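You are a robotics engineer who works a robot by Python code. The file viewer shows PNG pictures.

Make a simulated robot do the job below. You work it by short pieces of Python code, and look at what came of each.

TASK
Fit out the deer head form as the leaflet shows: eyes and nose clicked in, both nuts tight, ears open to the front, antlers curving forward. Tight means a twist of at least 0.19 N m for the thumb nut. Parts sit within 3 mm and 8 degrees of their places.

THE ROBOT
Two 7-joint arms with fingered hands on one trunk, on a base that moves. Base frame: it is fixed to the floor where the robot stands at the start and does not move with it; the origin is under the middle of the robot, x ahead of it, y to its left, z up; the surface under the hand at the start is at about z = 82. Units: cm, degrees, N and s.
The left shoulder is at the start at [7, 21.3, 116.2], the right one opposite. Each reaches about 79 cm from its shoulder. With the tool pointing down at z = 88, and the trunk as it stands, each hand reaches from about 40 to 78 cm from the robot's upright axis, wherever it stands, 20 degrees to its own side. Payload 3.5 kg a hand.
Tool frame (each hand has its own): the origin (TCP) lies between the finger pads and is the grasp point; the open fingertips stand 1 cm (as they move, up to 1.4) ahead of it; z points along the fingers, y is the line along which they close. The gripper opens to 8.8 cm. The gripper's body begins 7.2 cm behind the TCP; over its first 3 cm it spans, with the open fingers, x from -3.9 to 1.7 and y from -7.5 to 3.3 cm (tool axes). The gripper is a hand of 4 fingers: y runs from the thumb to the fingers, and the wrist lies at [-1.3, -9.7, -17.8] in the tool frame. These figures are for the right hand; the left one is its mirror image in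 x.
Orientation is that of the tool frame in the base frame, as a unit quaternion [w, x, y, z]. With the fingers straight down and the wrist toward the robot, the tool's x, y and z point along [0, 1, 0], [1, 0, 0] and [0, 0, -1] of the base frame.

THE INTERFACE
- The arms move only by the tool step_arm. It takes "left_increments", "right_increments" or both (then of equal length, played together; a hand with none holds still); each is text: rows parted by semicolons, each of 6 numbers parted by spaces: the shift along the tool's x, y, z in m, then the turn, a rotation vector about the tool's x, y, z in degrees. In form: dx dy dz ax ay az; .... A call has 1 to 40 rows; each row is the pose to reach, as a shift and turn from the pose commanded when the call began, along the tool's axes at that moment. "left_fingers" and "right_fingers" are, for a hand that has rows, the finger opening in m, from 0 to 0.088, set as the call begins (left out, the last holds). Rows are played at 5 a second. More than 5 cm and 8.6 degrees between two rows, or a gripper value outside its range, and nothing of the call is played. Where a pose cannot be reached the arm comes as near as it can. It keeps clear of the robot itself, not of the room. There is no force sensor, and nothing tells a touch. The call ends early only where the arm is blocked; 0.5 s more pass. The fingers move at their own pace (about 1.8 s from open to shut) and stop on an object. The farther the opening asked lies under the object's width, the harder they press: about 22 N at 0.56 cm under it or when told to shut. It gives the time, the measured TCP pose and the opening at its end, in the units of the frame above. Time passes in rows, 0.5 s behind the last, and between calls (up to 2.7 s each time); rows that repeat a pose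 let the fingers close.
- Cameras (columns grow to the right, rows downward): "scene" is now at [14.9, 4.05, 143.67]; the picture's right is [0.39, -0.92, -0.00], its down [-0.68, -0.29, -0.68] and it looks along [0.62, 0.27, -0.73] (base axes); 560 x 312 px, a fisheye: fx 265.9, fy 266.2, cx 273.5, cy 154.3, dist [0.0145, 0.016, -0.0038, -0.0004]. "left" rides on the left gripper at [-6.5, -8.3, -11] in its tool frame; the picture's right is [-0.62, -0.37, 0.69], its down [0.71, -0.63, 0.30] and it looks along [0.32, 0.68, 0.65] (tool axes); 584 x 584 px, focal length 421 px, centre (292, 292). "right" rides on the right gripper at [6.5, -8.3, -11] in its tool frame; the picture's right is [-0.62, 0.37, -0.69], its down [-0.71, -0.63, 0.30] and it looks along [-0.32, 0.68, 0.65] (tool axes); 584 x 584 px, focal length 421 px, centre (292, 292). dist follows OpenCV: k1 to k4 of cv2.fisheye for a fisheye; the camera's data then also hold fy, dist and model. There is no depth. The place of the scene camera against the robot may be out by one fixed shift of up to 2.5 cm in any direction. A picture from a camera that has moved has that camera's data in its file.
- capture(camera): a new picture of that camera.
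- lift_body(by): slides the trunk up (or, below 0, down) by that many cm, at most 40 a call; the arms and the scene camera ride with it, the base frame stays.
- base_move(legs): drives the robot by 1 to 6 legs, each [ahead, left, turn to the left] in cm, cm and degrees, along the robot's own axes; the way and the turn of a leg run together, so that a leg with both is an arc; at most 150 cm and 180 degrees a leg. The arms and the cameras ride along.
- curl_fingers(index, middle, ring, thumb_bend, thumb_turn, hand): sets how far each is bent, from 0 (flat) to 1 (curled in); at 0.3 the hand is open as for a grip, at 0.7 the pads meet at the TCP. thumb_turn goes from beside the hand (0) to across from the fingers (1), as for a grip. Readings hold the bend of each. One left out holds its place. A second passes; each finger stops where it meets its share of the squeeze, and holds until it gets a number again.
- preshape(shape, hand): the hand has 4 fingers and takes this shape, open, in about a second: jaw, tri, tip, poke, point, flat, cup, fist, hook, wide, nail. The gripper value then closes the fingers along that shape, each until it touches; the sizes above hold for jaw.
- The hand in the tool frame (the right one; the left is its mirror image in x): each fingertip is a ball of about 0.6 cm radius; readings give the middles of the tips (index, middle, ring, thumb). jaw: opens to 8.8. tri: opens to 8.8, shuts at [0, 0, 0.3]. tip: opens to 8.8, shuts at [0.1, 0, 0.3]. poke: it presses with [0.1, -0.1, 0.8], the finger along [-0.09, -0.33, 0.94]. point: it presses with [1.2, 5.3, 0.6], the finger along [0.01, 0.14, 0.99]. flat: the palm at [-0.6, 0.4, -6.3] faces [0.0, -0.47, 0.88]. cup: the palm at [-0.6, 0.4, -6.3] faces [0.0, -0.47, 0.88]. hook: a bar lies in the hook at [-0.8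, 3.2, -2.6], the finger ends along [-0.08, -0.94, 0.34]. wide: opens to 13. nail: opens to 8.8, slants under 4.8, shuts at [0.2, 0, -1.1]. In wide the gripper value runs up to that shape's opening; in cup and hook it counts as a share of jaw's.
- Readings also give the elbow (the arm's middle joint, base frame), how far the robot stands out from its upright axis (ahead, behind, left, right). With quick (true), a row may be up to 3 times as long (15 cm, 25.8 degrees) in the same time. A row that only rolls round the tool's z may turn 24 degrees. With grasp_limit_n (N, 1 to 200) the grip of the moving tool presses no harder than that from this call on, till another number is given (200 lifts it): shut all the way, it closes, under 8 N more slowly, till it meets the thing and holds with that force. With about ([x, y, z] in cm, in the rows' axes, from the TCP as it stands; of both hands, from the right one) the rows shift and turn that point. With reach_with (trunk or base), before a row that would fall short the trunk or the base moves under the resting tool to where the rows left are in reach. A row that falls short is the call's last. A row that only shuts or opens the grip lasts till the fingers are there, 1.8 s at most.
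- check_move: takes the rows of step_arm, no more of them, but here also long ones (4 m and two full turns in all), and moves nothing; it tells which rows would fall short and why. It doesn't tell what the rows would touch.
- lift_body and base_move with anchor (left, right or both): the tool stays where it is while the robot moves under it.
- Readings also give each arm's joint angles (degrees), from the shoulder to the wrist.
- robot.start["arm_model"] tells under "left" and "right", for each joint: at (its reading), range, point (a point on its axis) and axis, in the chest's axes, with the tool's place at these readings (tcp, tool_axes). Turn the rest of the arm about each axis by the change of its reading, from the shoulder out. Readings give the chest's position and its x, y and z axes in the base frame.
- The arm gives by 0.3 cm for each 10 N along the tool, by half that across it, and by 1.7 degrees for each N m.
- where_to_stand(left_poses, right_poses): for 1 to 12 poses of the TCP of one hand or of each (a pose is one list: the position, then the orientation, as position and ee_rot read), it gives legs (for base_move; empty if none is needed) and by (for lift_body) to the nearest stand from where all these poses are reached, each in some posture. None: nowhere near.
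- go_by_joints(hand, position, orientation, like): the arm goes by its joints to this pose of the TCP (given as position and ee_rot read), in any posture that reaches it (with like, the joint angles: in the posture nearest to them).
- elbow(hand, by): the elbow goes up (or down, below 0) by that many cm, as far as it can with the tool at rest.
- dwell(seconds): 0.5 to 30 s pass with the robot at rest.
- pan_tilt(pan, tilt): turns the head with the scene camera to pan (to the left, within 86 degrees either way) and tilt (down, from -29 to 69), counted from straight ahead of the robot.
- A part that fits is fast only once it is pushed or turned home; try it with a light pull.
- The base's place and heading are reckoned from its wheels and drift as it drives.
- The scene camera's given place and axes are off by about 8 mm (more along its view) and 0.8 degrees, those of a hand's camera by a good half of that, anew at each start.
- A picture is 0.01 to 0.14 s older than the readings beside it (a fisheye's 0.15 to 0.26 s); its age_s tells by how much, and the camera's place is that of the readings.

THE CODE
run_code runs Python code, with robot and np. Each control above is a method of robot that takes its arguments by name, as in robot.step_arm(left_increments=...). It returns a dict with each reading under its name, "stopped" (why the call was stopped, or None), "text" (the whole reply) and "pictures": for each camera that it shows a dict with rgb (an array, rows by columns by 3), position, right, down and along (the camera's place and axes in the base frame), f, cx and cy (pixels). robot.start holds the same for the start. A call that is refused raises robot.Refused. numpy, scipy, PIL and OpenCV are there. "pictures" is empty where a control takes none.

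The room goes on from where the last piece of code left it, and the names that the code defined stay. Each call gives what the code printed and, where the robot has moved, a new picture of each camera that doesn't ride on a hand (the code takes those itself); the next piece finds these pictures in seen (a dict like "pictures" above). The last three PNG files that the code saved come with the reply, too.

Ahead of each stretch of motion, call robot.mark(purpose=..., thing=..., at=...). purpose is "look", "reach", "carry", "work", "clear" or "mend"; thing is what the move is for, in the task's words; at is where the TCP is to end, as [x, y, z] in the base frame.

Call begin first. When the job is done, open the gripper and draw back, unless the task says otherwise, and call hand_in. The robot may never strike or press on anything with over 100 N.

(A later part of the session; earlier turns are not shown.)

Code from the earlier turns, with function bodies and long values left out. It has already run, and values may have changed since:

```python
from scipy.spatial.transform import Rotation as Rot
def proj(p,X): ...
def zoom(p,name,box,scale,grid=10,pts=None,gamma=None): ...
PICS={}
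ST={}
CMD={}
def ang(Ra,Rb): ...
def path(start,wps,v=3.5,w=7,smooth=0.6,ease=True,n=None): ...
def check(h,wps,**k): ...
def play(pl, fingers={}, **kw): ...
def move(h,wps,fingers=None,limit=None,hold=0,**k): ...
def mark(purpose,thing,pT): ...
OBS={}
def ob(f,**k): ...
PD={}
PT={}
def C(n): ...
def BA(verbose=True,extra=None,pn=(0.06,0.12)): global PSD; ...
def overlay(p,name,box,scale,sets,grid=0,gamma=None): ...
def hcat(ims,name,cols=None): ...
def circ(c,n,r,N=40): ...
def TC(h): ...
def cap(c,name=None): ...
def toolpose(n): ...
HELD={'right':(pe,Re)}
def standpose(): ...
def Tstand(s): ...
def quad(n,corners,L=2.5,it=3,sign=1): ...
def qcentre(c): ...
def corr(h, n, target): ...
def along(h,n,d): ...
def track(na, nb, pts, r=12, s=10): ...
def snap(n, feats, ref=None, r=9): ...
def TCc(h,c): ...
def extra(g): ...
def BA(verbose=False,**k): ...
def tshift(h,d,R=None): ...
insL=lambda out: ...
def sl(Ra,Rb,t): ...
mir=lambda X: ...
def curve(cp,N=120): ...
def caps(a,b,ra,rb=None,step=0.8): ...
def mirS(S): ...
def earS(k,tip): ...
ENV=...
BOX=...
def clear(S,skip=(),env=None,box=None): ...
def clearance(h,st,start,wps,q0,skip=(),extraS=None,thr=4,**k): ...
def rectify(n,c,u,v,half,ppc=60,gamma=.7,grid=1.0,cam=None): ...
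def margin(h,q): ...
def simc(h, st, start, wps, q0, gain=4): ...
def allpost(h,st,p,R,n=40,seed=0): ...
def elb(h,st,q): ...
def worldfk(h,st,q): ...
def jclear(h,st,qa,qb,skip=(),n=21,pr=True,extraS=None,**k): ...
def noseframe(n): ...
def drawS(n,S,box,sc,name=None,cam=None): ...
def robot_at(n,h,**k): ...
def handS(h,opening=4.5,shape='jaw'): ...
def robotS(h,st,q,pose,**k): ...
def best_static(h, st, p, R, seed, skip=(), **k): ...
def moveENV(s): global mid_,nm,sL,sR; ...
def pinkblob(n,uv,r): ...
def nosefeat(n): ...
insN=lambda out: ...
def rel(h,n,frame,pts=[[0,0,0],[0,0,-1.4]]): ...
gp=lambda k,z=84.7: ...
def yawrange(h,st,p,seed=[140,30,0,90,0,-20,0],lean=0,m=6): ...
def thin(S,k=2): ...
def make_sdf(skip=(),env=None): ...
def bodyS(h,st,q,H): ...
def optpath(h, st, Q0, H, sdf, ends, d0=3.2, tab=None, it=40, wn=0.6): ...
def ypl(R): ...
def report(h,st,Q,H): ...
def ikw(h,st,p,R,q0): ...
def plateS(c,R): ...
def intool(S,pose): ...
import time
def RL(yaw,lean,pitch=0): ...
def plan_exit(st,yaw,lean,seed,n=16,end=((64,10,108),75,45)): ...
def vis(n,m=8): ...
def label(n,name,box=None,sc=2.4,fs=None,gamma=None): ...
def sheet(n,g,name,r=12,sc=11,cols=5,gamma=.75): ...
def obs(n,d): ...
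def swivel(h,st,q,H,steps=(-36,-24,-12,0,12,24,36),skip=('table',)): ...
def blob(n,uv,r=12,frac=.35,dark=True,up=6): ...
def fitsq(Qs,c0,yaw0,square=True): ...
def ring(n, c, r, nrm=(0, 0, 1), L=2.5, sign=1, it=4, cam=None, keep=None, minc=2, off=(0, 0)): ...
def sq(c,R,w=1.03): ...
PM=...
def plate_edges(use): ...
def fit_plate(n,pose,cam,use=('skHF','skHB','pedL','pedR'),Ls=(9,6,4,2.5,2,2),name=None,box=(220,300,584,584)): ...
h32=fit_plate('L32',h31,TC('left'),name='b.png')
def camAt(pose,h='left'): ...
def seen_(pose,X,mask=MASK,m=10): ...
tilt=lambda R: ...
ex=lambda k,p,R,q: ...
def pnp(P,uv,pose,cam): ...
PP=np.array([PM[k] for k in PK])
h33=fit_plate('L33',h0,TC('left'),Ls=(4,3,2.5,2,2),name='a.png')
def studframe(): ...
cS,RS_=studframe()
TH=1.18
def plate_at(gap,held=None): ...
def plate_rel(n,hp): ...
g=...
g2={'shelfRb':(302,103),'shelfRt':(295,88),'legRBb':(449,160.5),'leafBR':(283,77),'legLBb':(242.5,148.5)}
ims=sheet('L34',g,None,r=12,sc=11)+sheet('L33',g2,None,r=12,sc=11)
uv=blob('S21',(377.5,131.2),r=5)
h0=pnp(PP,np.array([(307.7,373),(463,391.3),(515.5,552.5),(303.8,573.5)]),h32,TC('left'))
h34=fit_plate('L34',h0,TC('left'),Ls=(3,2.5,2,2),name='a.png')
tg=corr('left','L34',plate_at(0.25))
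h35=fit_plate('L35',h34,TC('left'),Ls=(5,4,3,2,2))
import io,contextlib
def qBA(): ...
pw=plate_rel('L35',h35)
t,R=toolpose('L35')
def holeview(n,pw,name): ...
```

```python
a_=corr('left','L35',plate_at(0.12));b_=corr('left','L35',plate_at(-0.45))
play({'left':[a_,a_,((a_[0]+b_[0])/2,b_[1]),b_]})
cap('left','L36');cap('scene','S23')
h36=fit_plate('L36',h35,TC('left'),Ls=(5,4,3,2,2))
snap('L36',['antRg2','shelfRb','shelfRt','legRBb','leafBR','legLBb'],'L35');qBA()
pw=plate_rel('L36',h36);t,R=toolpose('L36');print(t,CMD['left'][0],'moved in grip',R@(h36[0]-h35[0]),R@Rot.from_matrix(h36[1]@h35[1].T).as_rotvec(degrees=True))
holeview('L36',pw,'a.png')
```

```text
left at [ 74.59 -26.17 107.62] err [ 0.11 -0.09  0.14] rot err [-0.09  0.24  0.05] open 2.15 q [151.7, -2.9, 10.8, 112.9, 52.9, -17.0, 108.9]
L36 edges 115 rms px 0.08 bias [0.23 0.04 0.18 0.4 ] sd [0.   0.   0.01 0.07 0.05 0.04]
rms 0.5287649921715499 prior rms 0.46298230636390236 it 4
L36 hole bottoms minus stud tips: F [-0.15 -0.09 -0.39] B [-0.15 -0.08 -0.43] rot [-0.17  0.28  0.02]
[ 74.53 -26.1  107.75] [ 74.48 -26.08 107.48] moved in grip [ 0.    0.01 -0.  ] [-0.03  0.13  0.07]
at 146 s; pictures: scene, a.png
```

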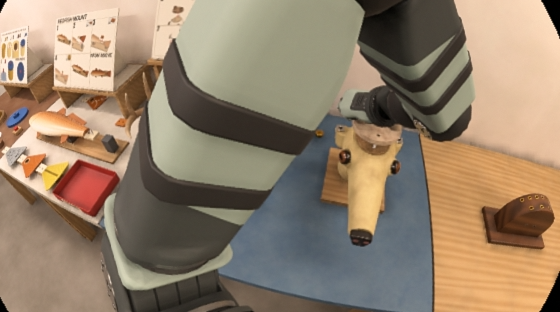

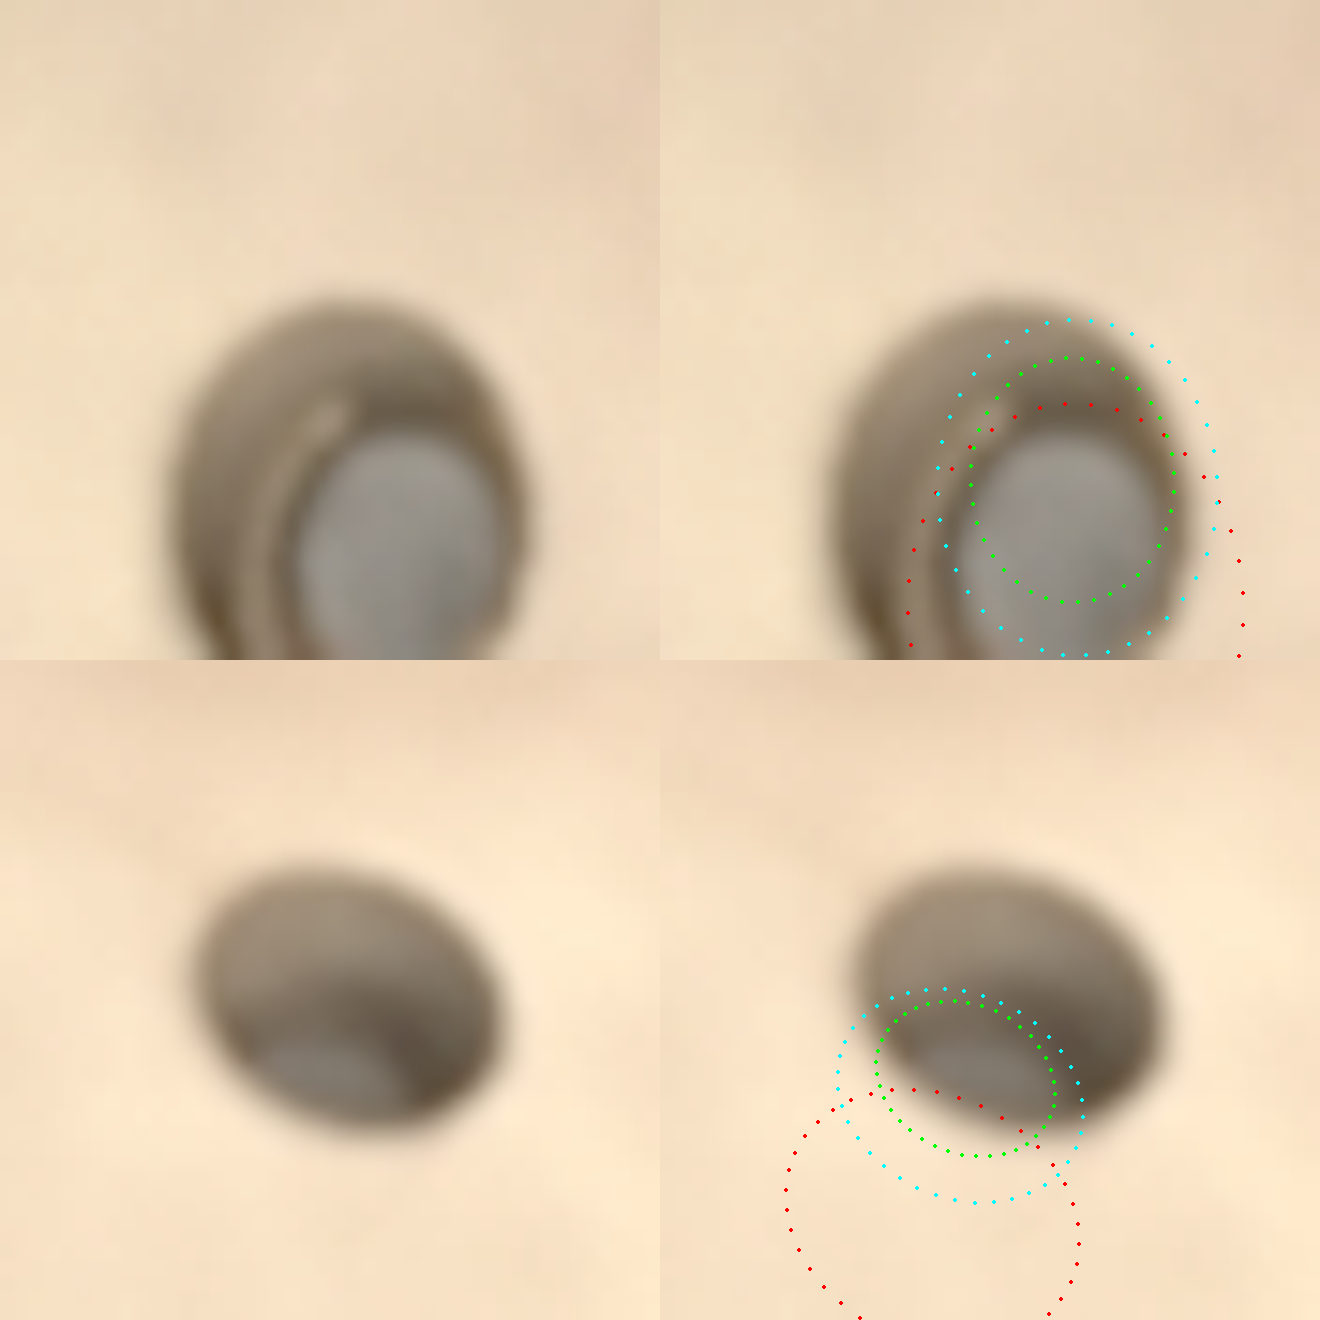

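```python
dz=(PT['studFb'][2]+PT['studBb'][2])/2-cS[2]+0.41;print(dz)
c0=CMD['left'];e_=(c0[0]+[.04,.04,dz-0.08],c0[1])
mark('carry','skull plate',e_[0])
move('left',[e_],n=5)
cap('left','L37');cap('scene','S24')
h37=fit_plate('L37',h36,TC('left'),Ls=(5,4,3,2,2),use=('skHB','pedL','pedR'))
t,R=toolpose('L37');pw=plate_rel('L37',h37);print(t,CMD['left'][0],'moved in grip',R@(h37[0]-h36[0]),R@Rot.from_matrix(h37[1]@h36[1].T).as_rotvec(degrees=True))
label('L37','a.png',sc=2.2,fs=['studFt','studBt','earSL','earSR','nut2','nut1','legRFL','shelfRt','tabBR','antRg2','baseBL']);zoom(PICS['S24'],'b.png',(300,60,460,200),8,grid=0)
```

```text
-2.0955595514777166
left at [ 74.47 -26.03 105.6 ] err [-0.05  0.    0.29] rot err [-0.25 -0.08  0.17] open 2.15 q [148.8, -2.9, 10.9, 113.7, 52.7, -14.4, 111.7]
L37 edges 94 rms px 0.09 bias [0.41 0.27 0.17] sd [0.   0.   0.01 0.1  0.08 0.06]
L37 hole bottoms minus stud tips: F [-0.09 -0.12 -2.45] B [-0.09 -0.1  -2.49] rot [-0.97  0.29  0.18]
[ 74.57 -26.08 105.64] [ 74.52 -26.04 105.31] moved in grip [-0.   -0.02  0.05] [-0.64  0.22  0.05]
at 147 s; pictures: scene, a.png, b.png
```

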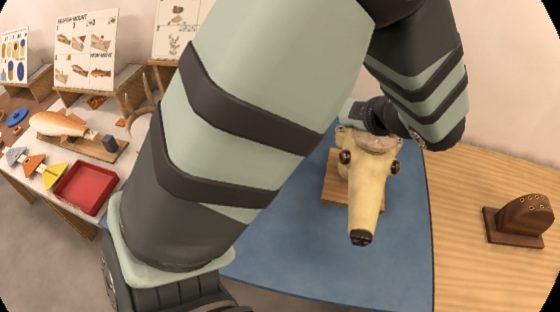

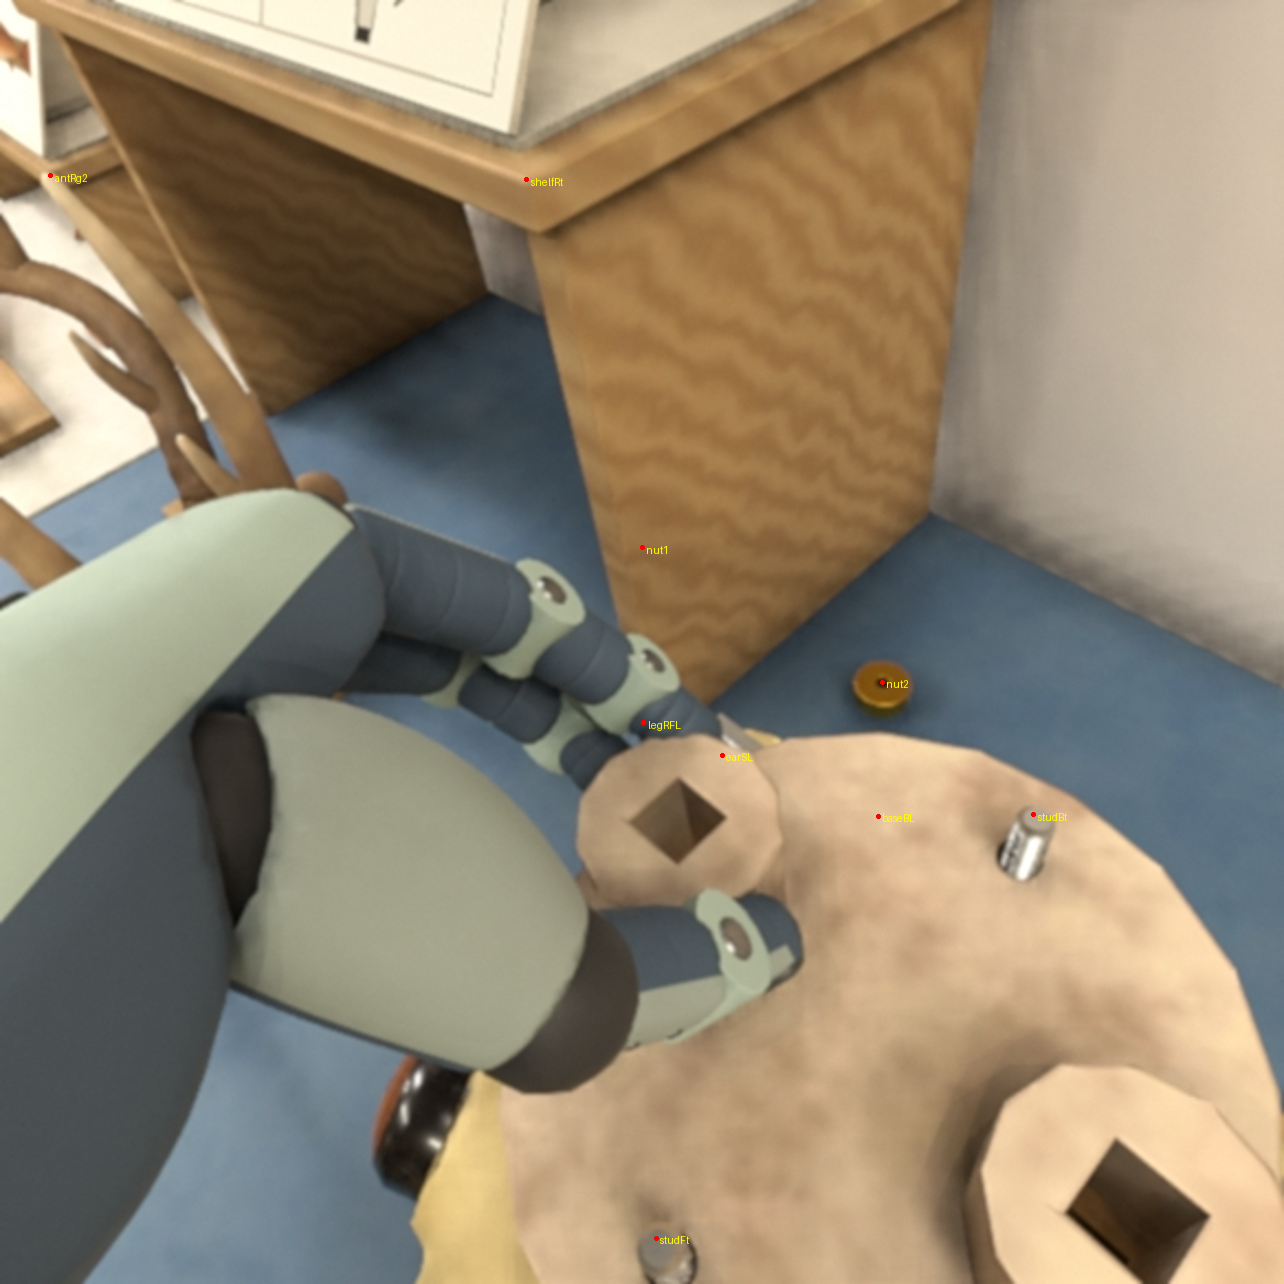

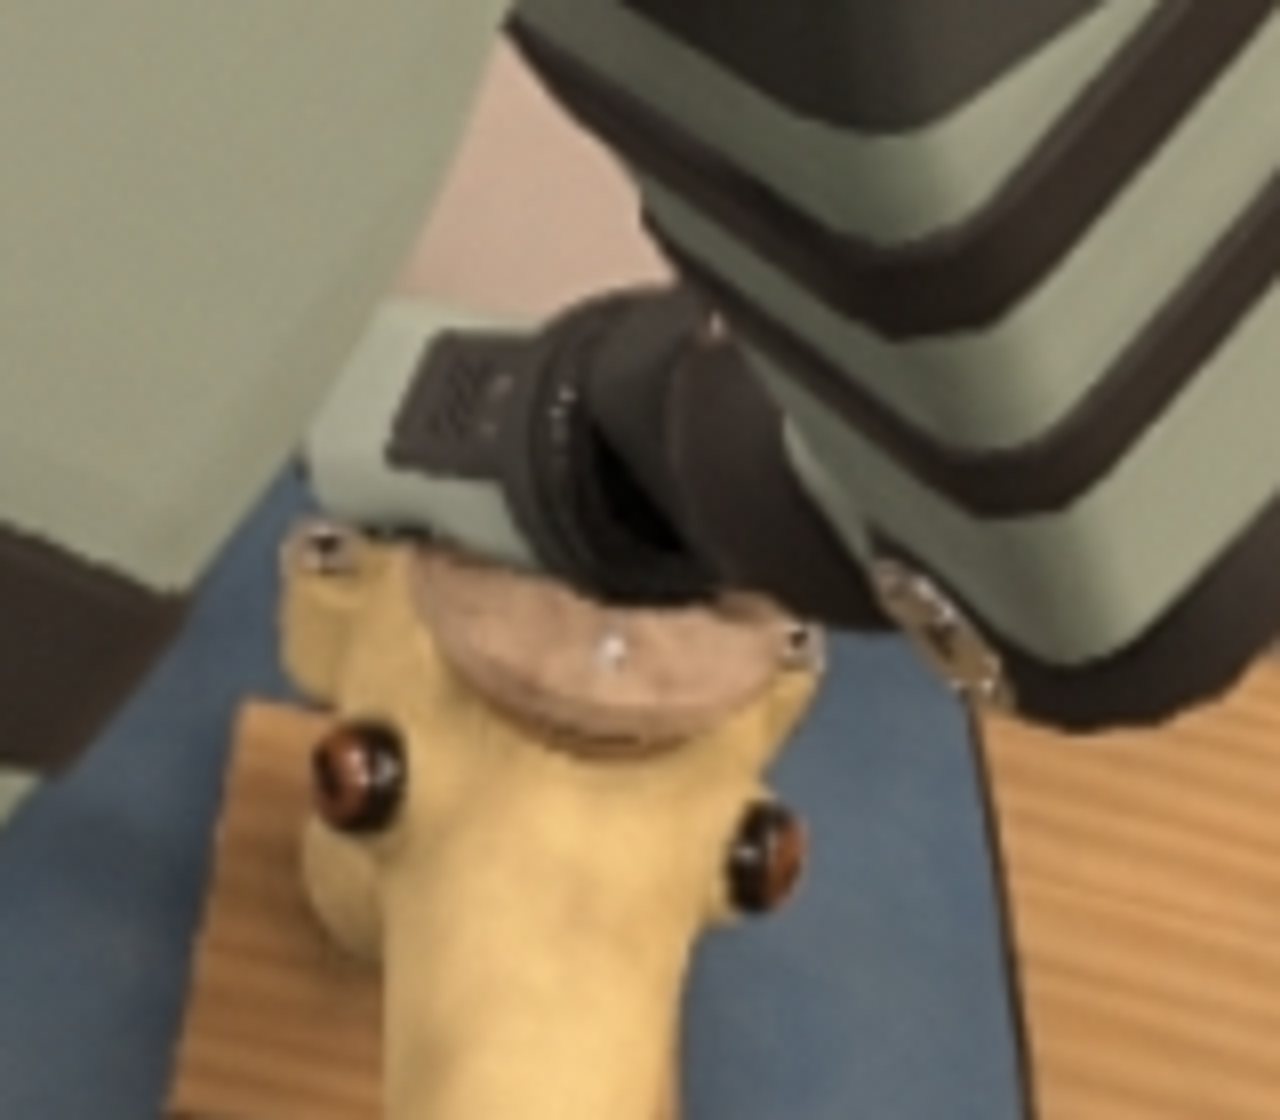

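```python
plF=(np.array([cS[0],cS[1],104.0]),RS_)
ENV['plate']=np.vstack([plateS(*plF)]+[caps(PT[k]-[0,0,1.2],PT[k]-[0,0,.3],.3) for k in ('studFt','studBt')])
t0=time.time();stC=standpose()
seeds=[[110,20,0,50,0,-30,0],[100,40,-30,50,20,-10,80],[110,20,0,50,0,-30,-70]]
for nm in ('nut2','nut1'):
  for z in (116,108):
    st=(*stC[:3],z);print(nm,z)
    for lean in (0,15,30):
        row=[]
        for yaw in range(-105,121,15):
            R=RL(yaw,lean*(1 if yaw>-40 else -1));p=np.array([PT[nm][0],PT[nm][1],83.2])-.3*R[:,2]
            b=best_static('left',st,p,R,seeds[0] if abs(yaw)<40 else seeds[1] if yaw>0 else seeds[2],skip=('table',),opening=4)
            row.append('%d:%s'%(yaw,'-' if b is None else '%.1f%s/%d'%(b[1][0],b[1][1][0][0]+b[1][1][1][:4],b[1][2])))
        print(' lean',lean,' '.join(row))
print(time.time()-t0)
ims=[drawS(n,ENV['form'],box,sc) for n,box,sc in (('S17',(300,90,430,260),4),('R23',(0,0,584,584),1.17),('L8',(0,0,584,584),1.17),('R1',(0,0,584,584),1.17))];hcat(ims,'a.png',2)
```

```text
nut2 116
 lean 0 -105:- -90:- -75:- -60:-3.6hlegR/28 -45:-3.4wlegR/46 -30:-3.2wlegR/32 -15:-0.9wlegR/55 0:1.6wlegR/51 15:2.1hlegR/47 30:1.3hlegR/28 45:0.8hlegR/25 60:0.2fplat/18 75:- 90:- 105:- 120:-
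 lean 15 -105:- -90:-3.8hlegR/17 -75:-3.0hlegR/43 -60:-3.9wlegR/55 -45:-1.5wlegR/61 -30:-3.9hlegR/37 -15:-3.6hlegR/54 0:-2.4wlegR/61 15:-0.0hlegR/58 30:0.1hlegR/53 45:0.2wform/38 60:-0.6fplat/19 75:-0.8fplat/25 90:- 105:- 120:-
 lean 30 -105:-3.9hlegR/24 -90:-3.8hlegR/50 -75:-2.1hlegR/62 -60:0.1hlegR/60 -45:2.4hlegR/57 -30:- -15:-3.1hlegR/41 0:-3.9hlegR/59 15:-3.2hlegR/61 30:-1.1hlegR/60 45:-0.8hlegR/40 60:-2.2wform/26 75:-2.5wform/15 90:-3.9fplat/23 105:- 120:-
nut2 108
 lean 0 -105:- -90:- -75:-3.9hlegR/15 -60:-3.6hlegR/42 -45:-3.4wlegR/53 -30:-3.3wlegR/24 -15:-0.9wlegR/48 0:1.6wlegR/49 15:2.1hlegR/45 30:1.3hlegR/17 45:-0.4fplat/28 60:0.6hlegR/15 75:- 90:- 105:- 120:-
 lean 15 -105:- -90:-3.8hlegR/33 -75:-3.0hlegR/53 -60:-3.9wlegR/49 -45:-1.5wlegR/47 -30:-3.9hlegR/50 -15:-3.6hlegR/49 0:-2.4wlegR/46 15:-0.0hlegR/46 30:0.1hlegR/49 45:0.2hlegR/27 60:-1.6fplat/21 75:-2.0fplat/25 90:-1.2fplat/22 105:- 120:-
 lean 30 -105:-3.9hlegR/43 -90:-3.8hlegR/46 -75:-2.1hlegR/46 -60:0.1hlegR/44 -45:2.4hlegR/46 -30:-2.7hlegR/28 -15:-3.1hlegR/55 0:-3.9hlegR/47 15:-3.2hlegR/43 30:-1.1hlegR/44 45:-0.8hlegR/38 60:-2.3wform/17 75:-3.6wform/16 90:-3.7fplat/18 105:-4.2fplat/21 120:-
nut1 116
 lean 0 -105:- -90:- -75:- -60:0.9fshel/18 -45:0.4hantR/40 -30:0.5wshel/55 -15:0.7fantR/53 0:-0.1fantR/49 15:-2.2hlegR/55 30:-1.5hlegR/58 45:-1.7hlegR/46 60:-3.7wlegR/40 75:-3.6wlegR/37 90:- 105:- 120:-
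 lean 15 -105:- -90:- -75:-0.1hantR/37 -60:-0.9hantR/54 -45:0.9hantR/52 -30:2.0wshel/26 -15:1.6wshel/50 0:2.0wshel/52 15:0.4hlegR/49 30:-1.5hlegR/47 45:-2.4hlegR/50 60:-1.7hlegR/49 75:-2.7wlegR/48 90:-2.9wlegR/46 105:-3.4hlegR/20 120:-
 lean 30 -105:2.4fantR/24 -90:0.7hantR/41 -75:-1.0hantR/53 -60:0.6hantR/51 -45:-0.6wantR/50 -30:- -15:2.8fantR/34 0:3.0hantR/41 15:0.8fantR/40 30:-1.1wantR/48 45:-2.6wantR/50 60:-1.7hlegR/52 75:-2.3hlegR/49 90:-2.2hlegR/47 105:-3.7hlegR/40 120:-3.8hlegR/22
nut1 108
 lean 0 -105:- -90:- -75:- -60:1.0hantR/33 -45:0.4hantR/42 -30:0.8wshel/40 -15:1.0fantR/33 0:-0.1fantR/37 15:-2.2hlegR/46 30:-1.5hlegR/44 45:-1.7hlegR/44 60:-3.7wlegR/37 75:-3.6wlegR/45 90:-2.9wlegR/26 105:- 120:-
 lean 15 -105:- -90:1.0fshel/34 -75:-0.1hantR/46 -60:-0.9hantR/35 -45:0.9hantR/31 -30:2.0wshel/38 -15:1.8wshel/39 0:2.3wshel/33 15:0.4hlegR/32 30:-1.5hlegR/34 45:-2.4hlegR/48 60:-1.7hlegR/46 75:-2.7wlegR/45 90:-2.9wlegR/45 105:-3.4hlegR/36 120:-
 lean 30 -105:2.6fantR/39 -90:0.7hantR/42 -75:-1.0hantR/31 -60:0.6hantR/28 -45:-0.6wantR/26 -30:- -15:3.0hantR/45 0:3.0hantR/37 15:0.5fantR/40 30:-1.1wantR/25 45:-2.6wantR/29 60:-1.7hlegR/46 75:-2.3hlegR/47 90:-2.2hlegR/45 105:-3.7hlegR/39 120:-3.8hlegR/28
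25.935497760772705
at 147 s; pictures: a.png
```

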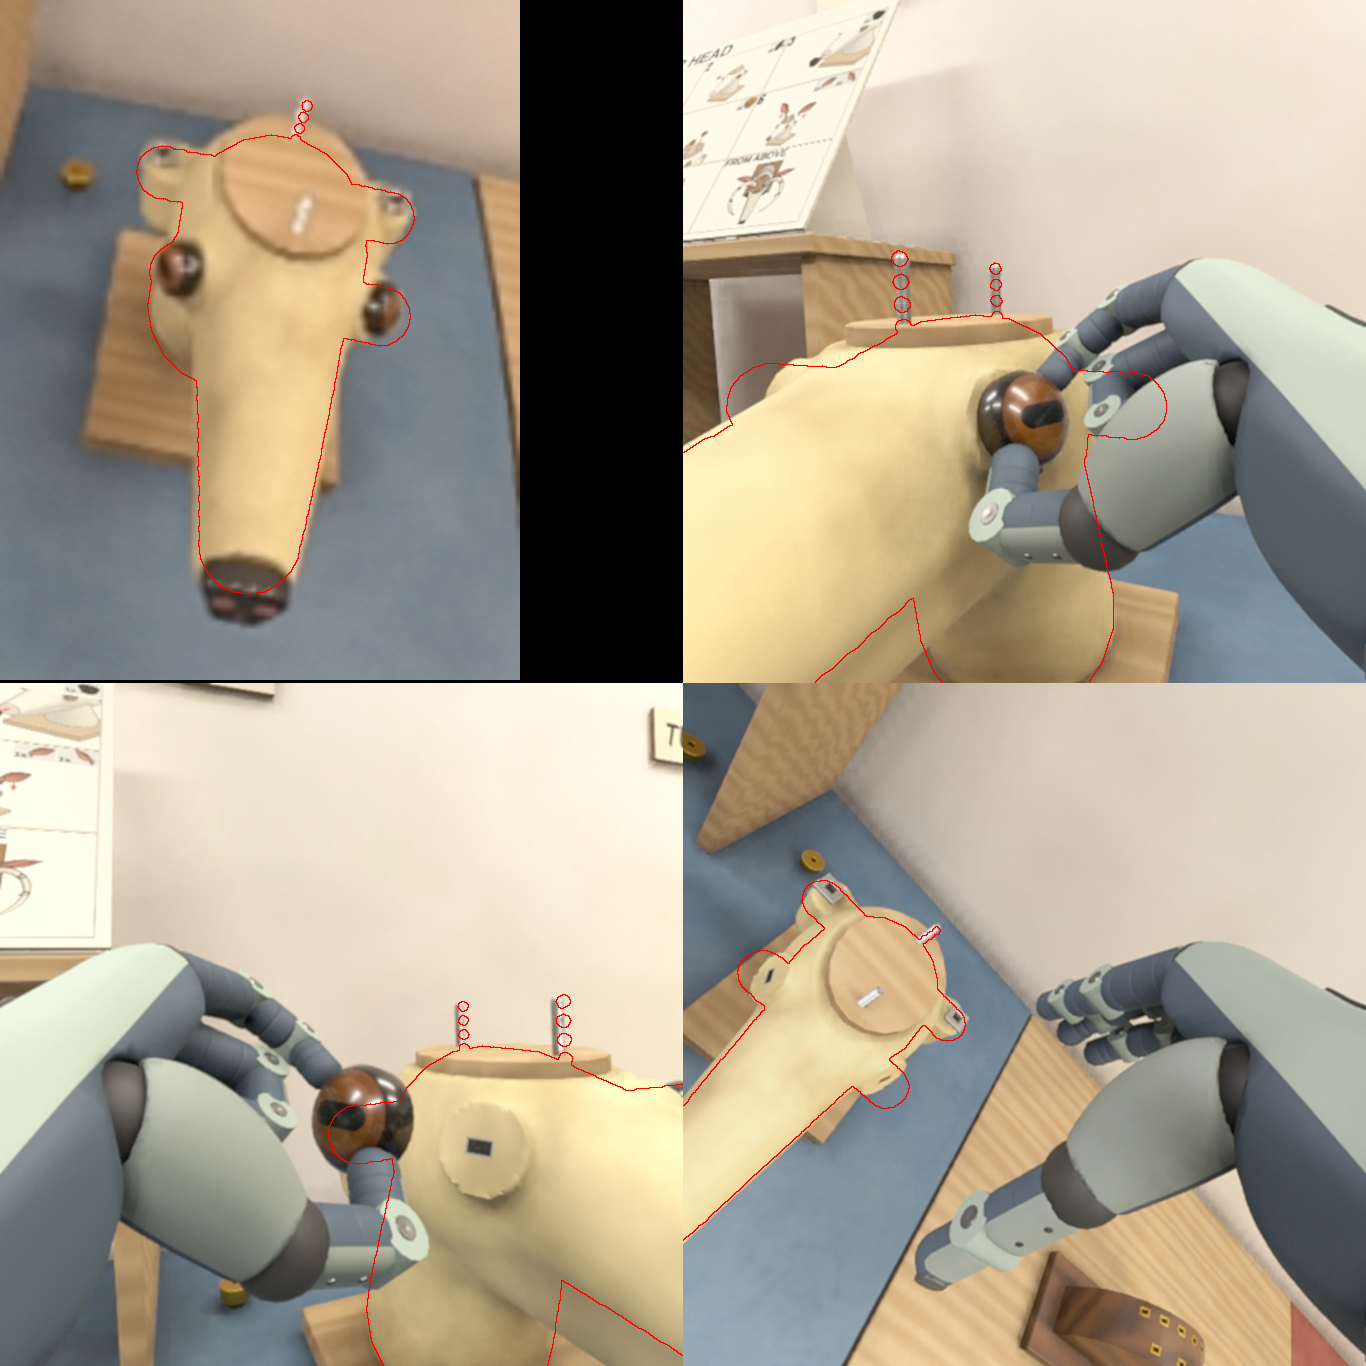

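```python
b0=cS[1];t=np.linspace(0,2*np.pi,20,endpoint=False)
add=[np.c_[74.4+3.5*np.cos(t),b0+2.9*np.sin(t),np.full(20,100.2),np.full(20,2.6)],np.c_[74.6+3.2*np.cos(t[::2]),b0+2.2*np.sin(t[::2]),np.full(10,97.5),np.full(10,4.0)],
 caps(PT['earSL']-[0,0,1.2],PT['earSL']-[0,.3,3],1.7),caps(PT['earSR']-[0,0,1.2],PT['earSR']-[0,-.3,3],1.7),[[53.6,b0-.15,95.9,2.1]]]
ENV['form']=np.vstack([ENV['form'][ENV['form'][:,2]<103]]+add)
ims=[drawS(n,ENV['form'],box,sc) for n,box,sc in (('S17',(300,90,430,260),4),('R34',(0,200,240,440),2.8),('L8',(0,0,584,584),1.17),('R1',(0,60,330,390),2))];hcat(ims,'a.png',2)
for nm,ys,ls in (('nut2',(-10,0,10,20,30),(-15,-8,0)),('nut1',(-25,-15,-8,0,8),(12,18,24))):
    for lean in ls:
        row=[]
        for yaw in ys:
            R=RL(yaw,lean);p=np.array([PT[nm][0],PT[nm][1],83.25])-.3*R[:,2]
            b=best_static('left',stC,p,R,seeds[0],skip=('table',),opening=4)
            row.append('%d:%s'%(yaw,'-' if b is None else '%.1f%s/%d(J3 %d)'%(b[1][0],b[1][1][0][0]+b[1][1][1][:4],b[1][2],b[1][3][2])))
        print(nm,'lean',lean,' '.join(row))
print(BOX['legR'],BOX['shelf'],PT['legRFL'],PT['legRBb'],PT['shelfRb'])
```

```text
nut2 lean -15 -10:-0.4hform/43(J3 -12) 0:-0.3hform/41(J3 -11) 10:0.7hform/25(J3 61) 20:-0.5fplat/29(J3 -67) 30:-0.2fplat/23(J3 -54)
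nut2 lean -8 -10:1.0hform/48(J3 -10) 0:0.7hform/46(J3 -8) 10:1.3hform/35(J3 40) 20:1.5wform/24(J3 65) 30:0.2fplat/29(J3 -63)
nut2 lean 0 -10:-0.1wlegR/54(J3 -7) 0:1.6wlegR/51(J3 -6) 10:2.2hform/49(J3 -4) 20:1.6wform/34(J3 45) 30:1.3hlegR/28(J3 45)
nut1 lean 12 -25:1.2wshel/41(J3 0) -15:1.2wshel/53(J3 -9) -8:1.4wshel/57(J3 -12) 0:1.6wshel/54(J3 -13) 8:0.8hlegR/50(J3 -3)
nut1 lean 18 -25:2.4hantR/21(J3 20) -15:1.9wshel/46(J3 0) -8:2.1wshel/55(J3 4) 0:2.3wshel/55(J3 -10) 8:2.1wantR/52(J3 -12)
nut1 lean 24 -25:2.1fshel/23(J3 60) -15:2.8hantR/36(J3 15) -8:2.9hantR/48(J3 2) 0:2.7wshel/45(J3 -23) 8:2.2wantR/44(J3 -36)
(array([ 84.08, -10.72,  81.87]), array([104.58,  -9.12, 107.87])) (array([ 82.46, -11.46, 107.2 ]), array([104.06,  36.94, 108.9 ])) [84.29 -9.41 82.17] [104.03 -10.94  82.91] [ 83.81 -11.08 107.17]
at 147 s; pictures: a.png
```

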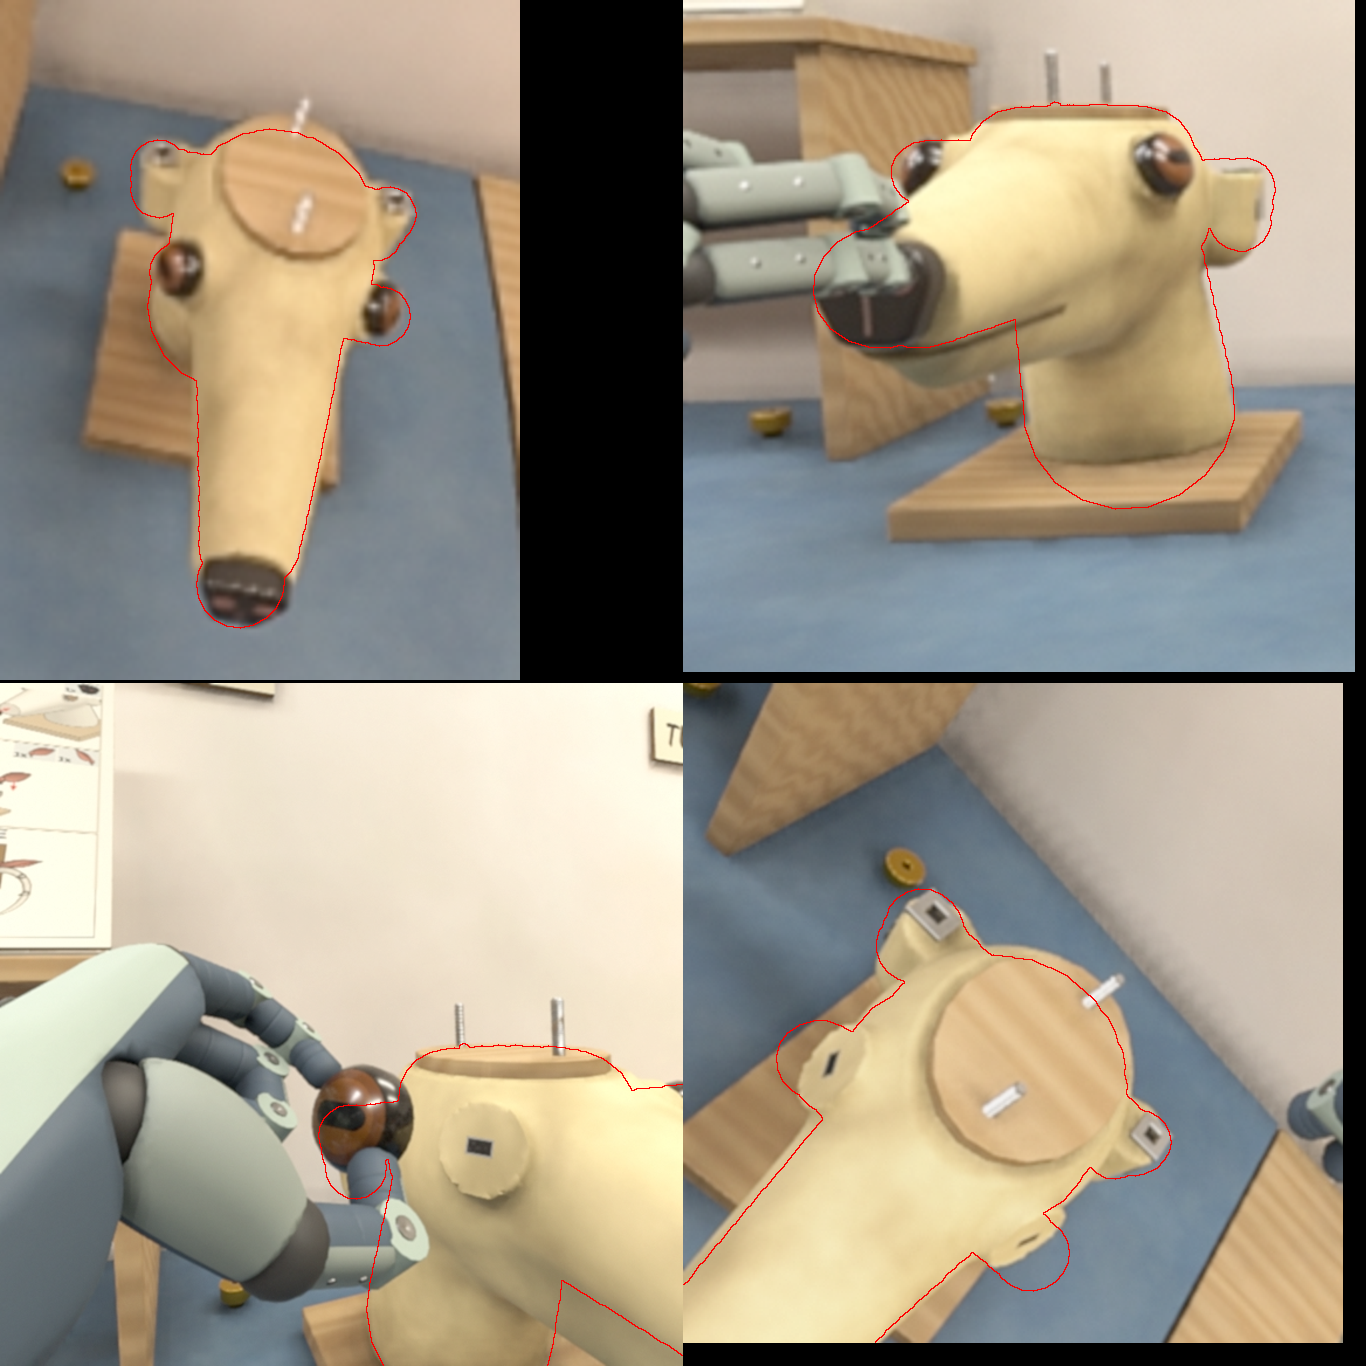

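```python
BOX['legR'][0][1]=-10.95;BOX['shelf'][0][1]=-11.6;BOX['shelf'][0][0]=82.9
ENV['form']=np.vstack([ENV['form'],[[78.5,b0,99,3.6]]])
sdf3=make_sdf(skip=('table','eyeblk'))
Hn=thin(handS('left',4.4));qL=np.array(ST['left_joint angles'])
Rn2=RL(12,0,-3);gc=np.array([PT['nut2'][0],PT['nut2'][1],83.25]);G2=(gc-.3*Rn2[:,2],Rn2)
print(best_static('left',stC,*G2,seeds[0],skip=('table',),opening=4.4))
up=(CMD['left'][0]+[-1.5,.3,3.6],CMD['left'][1])
pre2=(G2[0]+[0,0,3.2],Rn2)
mids=[(np.array([78,-24,112.]),RL(50,20)),(np.array([86,-20,108.]),RL(25,5)),(np.array([91,-18,98.]),RL(15,0)),pre2]
q=ikw('left',stC,*up,qL);Q0=[q]
for p,R in path(up,mids,n=15,ease=False): q=ikw('left',stC,p,R,q);Q0.append(q)
n=len(Q0);Q2=optpath2('left',stC,Q0,Hn,sdf3,{0:(*up,5,2),n-1:(*pre2,5,2)},d0=3.8,it=40);report('left',stC,Q2,Hn)
w2=[up]+[worldfk('left',stC,q) for q in Q2[1:-1]]+[pre2]
o=clearance('left',stC,CMD['left'],w2+[G2],qL,opening=4.4,skip=('table',));print(o[-1][0].round())
swivel('left',stC,o[-1][0],Hn);swivel('left',stC,o[-4][0],Hn);swivel('left',stC,o[-7][0],Hn)
_=check('left',w2)
```

```text
(1.9, (1.9, ('hand', 'legR'), 49, array([105.,  26.,  -4.,  57.,  16., -14.,  16.])))
[ 73.1 -25.7 109. ] [71. -4. 38.] plate 2.6 low 108.0 [154.  -4.  12. 115.  53. -19. 109.]
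[ 75.4 -25.7 109.3] [69. -3. 34.] plate 2.4 low 108.5 [153.  -2.   8. 109.  51. -21.  99.]
[ 77.5 -25.4 109.2] [66. -3. 30.] plate 2.6 low 108.4 [151.  -0.   5. 104.  49. -22.  91.]
[ 79.5 -24.8 108.7] [62. -3. 27.] plate 3.1 low 107.9 [149.   2.   2.  99.  46. -23.  83.]
[ 81.3 -24.2 107.8] [58. -2. 24.] plate 3.2 low 107.0 [147.   4.  -1.  96.  43. -23.  75.]
[ 82.8 -23.6 106.6] [54. -2. 21.] plate 2.9 low 105.8 [144.   5.  -3.  93.  40. -23.  69.]
[ 84.2 -22.9 105.2] [49. -2. 18.] plate 3.2 low 104.3 [142.   7.  -6.  91.  36. -21.  63.]
[ 85.4 -22.4 103.5] [45. -1. 16.] plate 3.3 low 102.5 [139.   9.  -7.  88.  33. -20.  58.]
[ 86.5 -21.8 101.6] [40. -1. 13.] plate 4.0 low 100.7 [136.  10.  -9.  86.  30. -19.  52.]
[ 87.5 -21.3  99.6] [35. -1. 11.] form 4.1 low 98.7 [133.  11. -10.  84.  27. -18.  48.]
[ 88.4 -20.8  97.6] [31. -1.  9.] form 4.0 low 96.6 [130.  13. -12.  81.  24. -17.  43.]
[ 89.3 -20.2  95.4] [27. -1.  7.] legR 4.1 low 94.5 [126.  14. -13.  78.  21. -16.  39.]
[ 90.2 -19.7  93.3] [23. -1.  4.] plate 3.5 low 92.3 [122.  15. -14.  75.  18. -16.  35.]
[ 91.1 -19.   91.1] [19. -2.  3.] form 3.0 low 90.1 [118.  17. -15.  71.  14. -16.  31.]
[ 91.9 -18.2  89. ] [15. -2.  1.] form 2.9 low 87.9 [114.  18. -15.  66.  11. -16.  28.]
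[ 92.8 -17.1  86.8] [12. -3. -0.] legR 2.2 low 85.7 [109.  20. -16.  62.   8. -16.  25.]
clearance {('hand', 'form'): (2.7, 11), ('hand', 'plate'): (0.7, 0), ('hand', 'legR'): (1.9, 14), ('wrist', 'shelf'): (3.2, 12), ('wrist', 'legR'): (3.1, 14), ('hand', 'fbase'): (3.7, 14), ('wrist', 'form'): (2.9, 14)} of 15 ik err 0.01
[104.  22. -13.  58.   8. -15.  25.]
J3 -34 ez 119 legR 1.9 | J3 -27 ez 120 legR 1.9 | J3 -20 ez 120 legR 1.9 | J3 -13 ez 120 legR 1.9 | J3 -6 ez 120 legR 1.9 | J3 1 ez 120 legR 1.9 | J3 9 ez 120 legR 1.9
J3 -34 ez 125 form 2.9 | J3 -27 ez 125 form 2.9 | J3 -21 ez 126 form 2.9 | J3 -14 ez 126 form 2.9 | J3 -7 ez 126 form 2.9 | J3 0 ez 125 form 2.9 | J3 7 ez 125 form 2.9
J3 -29 ez 132 form 3.9 | J3 -23 ez 133 form 3.9 | J3 -16 ez 133 form 3.9 | J3 -10 ez 133 form 3.9 | J3 -3 ez 133 form 3.9 | J3 3 ez 132 form 3.9 | J3 10 ez 132 form 3.9
14 rows: every row is in reach
left fingertips at the last pose, as now bent (base frame): [[94.2, 18.6, 86.5], [93.6, 20.0, 86.6], [91.4, 20.1, 92.4], [90.9, 17.2, 86.7]]
at 147 s; pictures: scene
```

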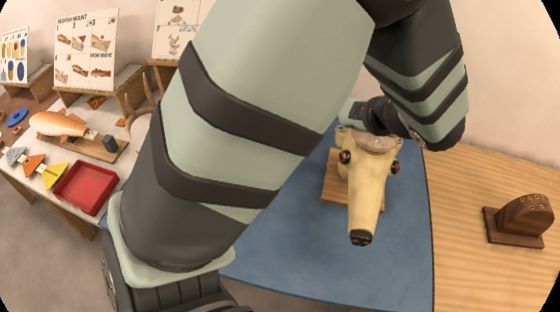

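```python
c0=CMD['left'];st_=(c0[0]+[0,0,.12],c0[1])
mark('clear','skull plate',up[0])
play({'left':[st_,st_,st_]+path(st_,[(st_[0]+[-.3,0,1.6],c0[1]),up],v=1.6)},{'left':4.6})
cap('left','L38');cap('scene','S25')
label('L38','a.png',sc=2.2,fs=['studFt','studBt','earSL','earSR','nut2','nut1','legRFL','shelfRt','tabBR','antRg2','baseBL'])
```

```text
left at [ 73.04 -25.77 109.08] err [ 0.01 -0.03  0.17] rot err [-0.09  0.12 -0.06] open 4.62 q [155.4, -3.4, 12.4, 115.6, 53.7, -18.7, 109.3]
at 149 s; pictures: scene, a.png
```

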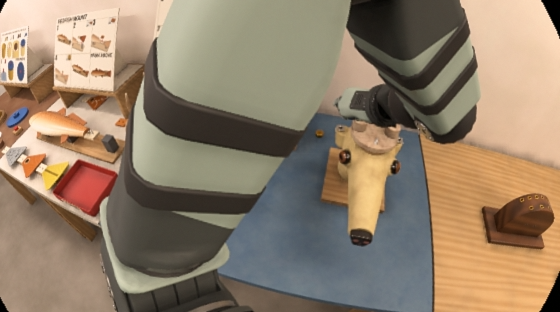

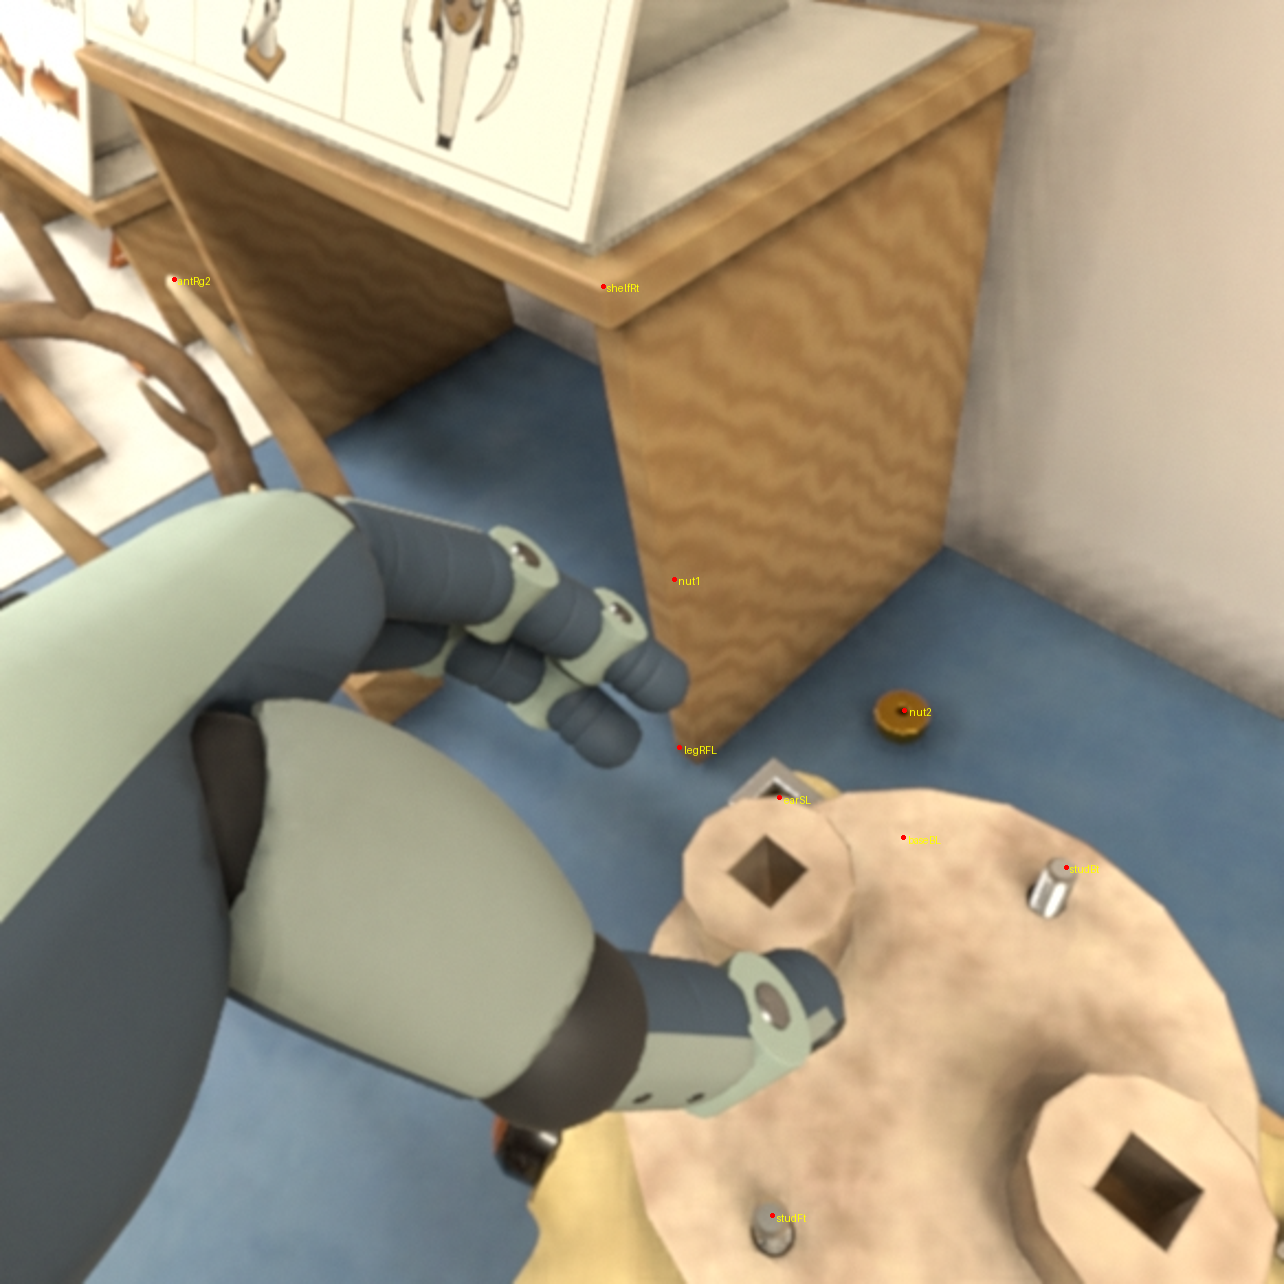

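```python
def pedobs(n,init=None,L=4):
    cam=C(n);g={}
    for f in ('pedL','pedR'):
        c=PT[f] if f in PT else plF[0]+plF[1]@PM[f];uv=proj(cam,sq(c,RS_))
        if init and f in init: uv=uv-uv.mean(0)+init[f]
        elif init is not None: continue
        g[f]=qcentre(quad(n,uv,L=L))
    return g
g38=pedobs('L38',{'pedL':(348.5,395.5),'pedR':(521.3,541)},L=2.5);g38.update({'studFt':(350.3,553.7),'studBt':(481.8,393.8),'nut2':(409.7,323)})
g37={'studFt':(299.3,570.5),'studBt':(471.5,371.7),'nut2':(400.5,310.3)}
hcat(sheet('L38',g38,None,r=16,sc=10)+sheet('L37',g37,None,r=16,sc=10),'a.png',4)
mark('reach','thumb nut',G2[0])
move('left',w2[1:],v=3)
cap('left','L39');cap('scene','S26')
label('L39','b.png',sc=2.2)
```

```text
left at [ 92.92 -16.78  86.75] err [0.13 0.08 0.  ] rot err [-0.03 -0.03  0.04] open 4.62 q [110.9, 21.7, -14.4, 63.2, 9.4, -15.3, 22.8]
at 153 s; pictures: scene, a.png, b.png
```

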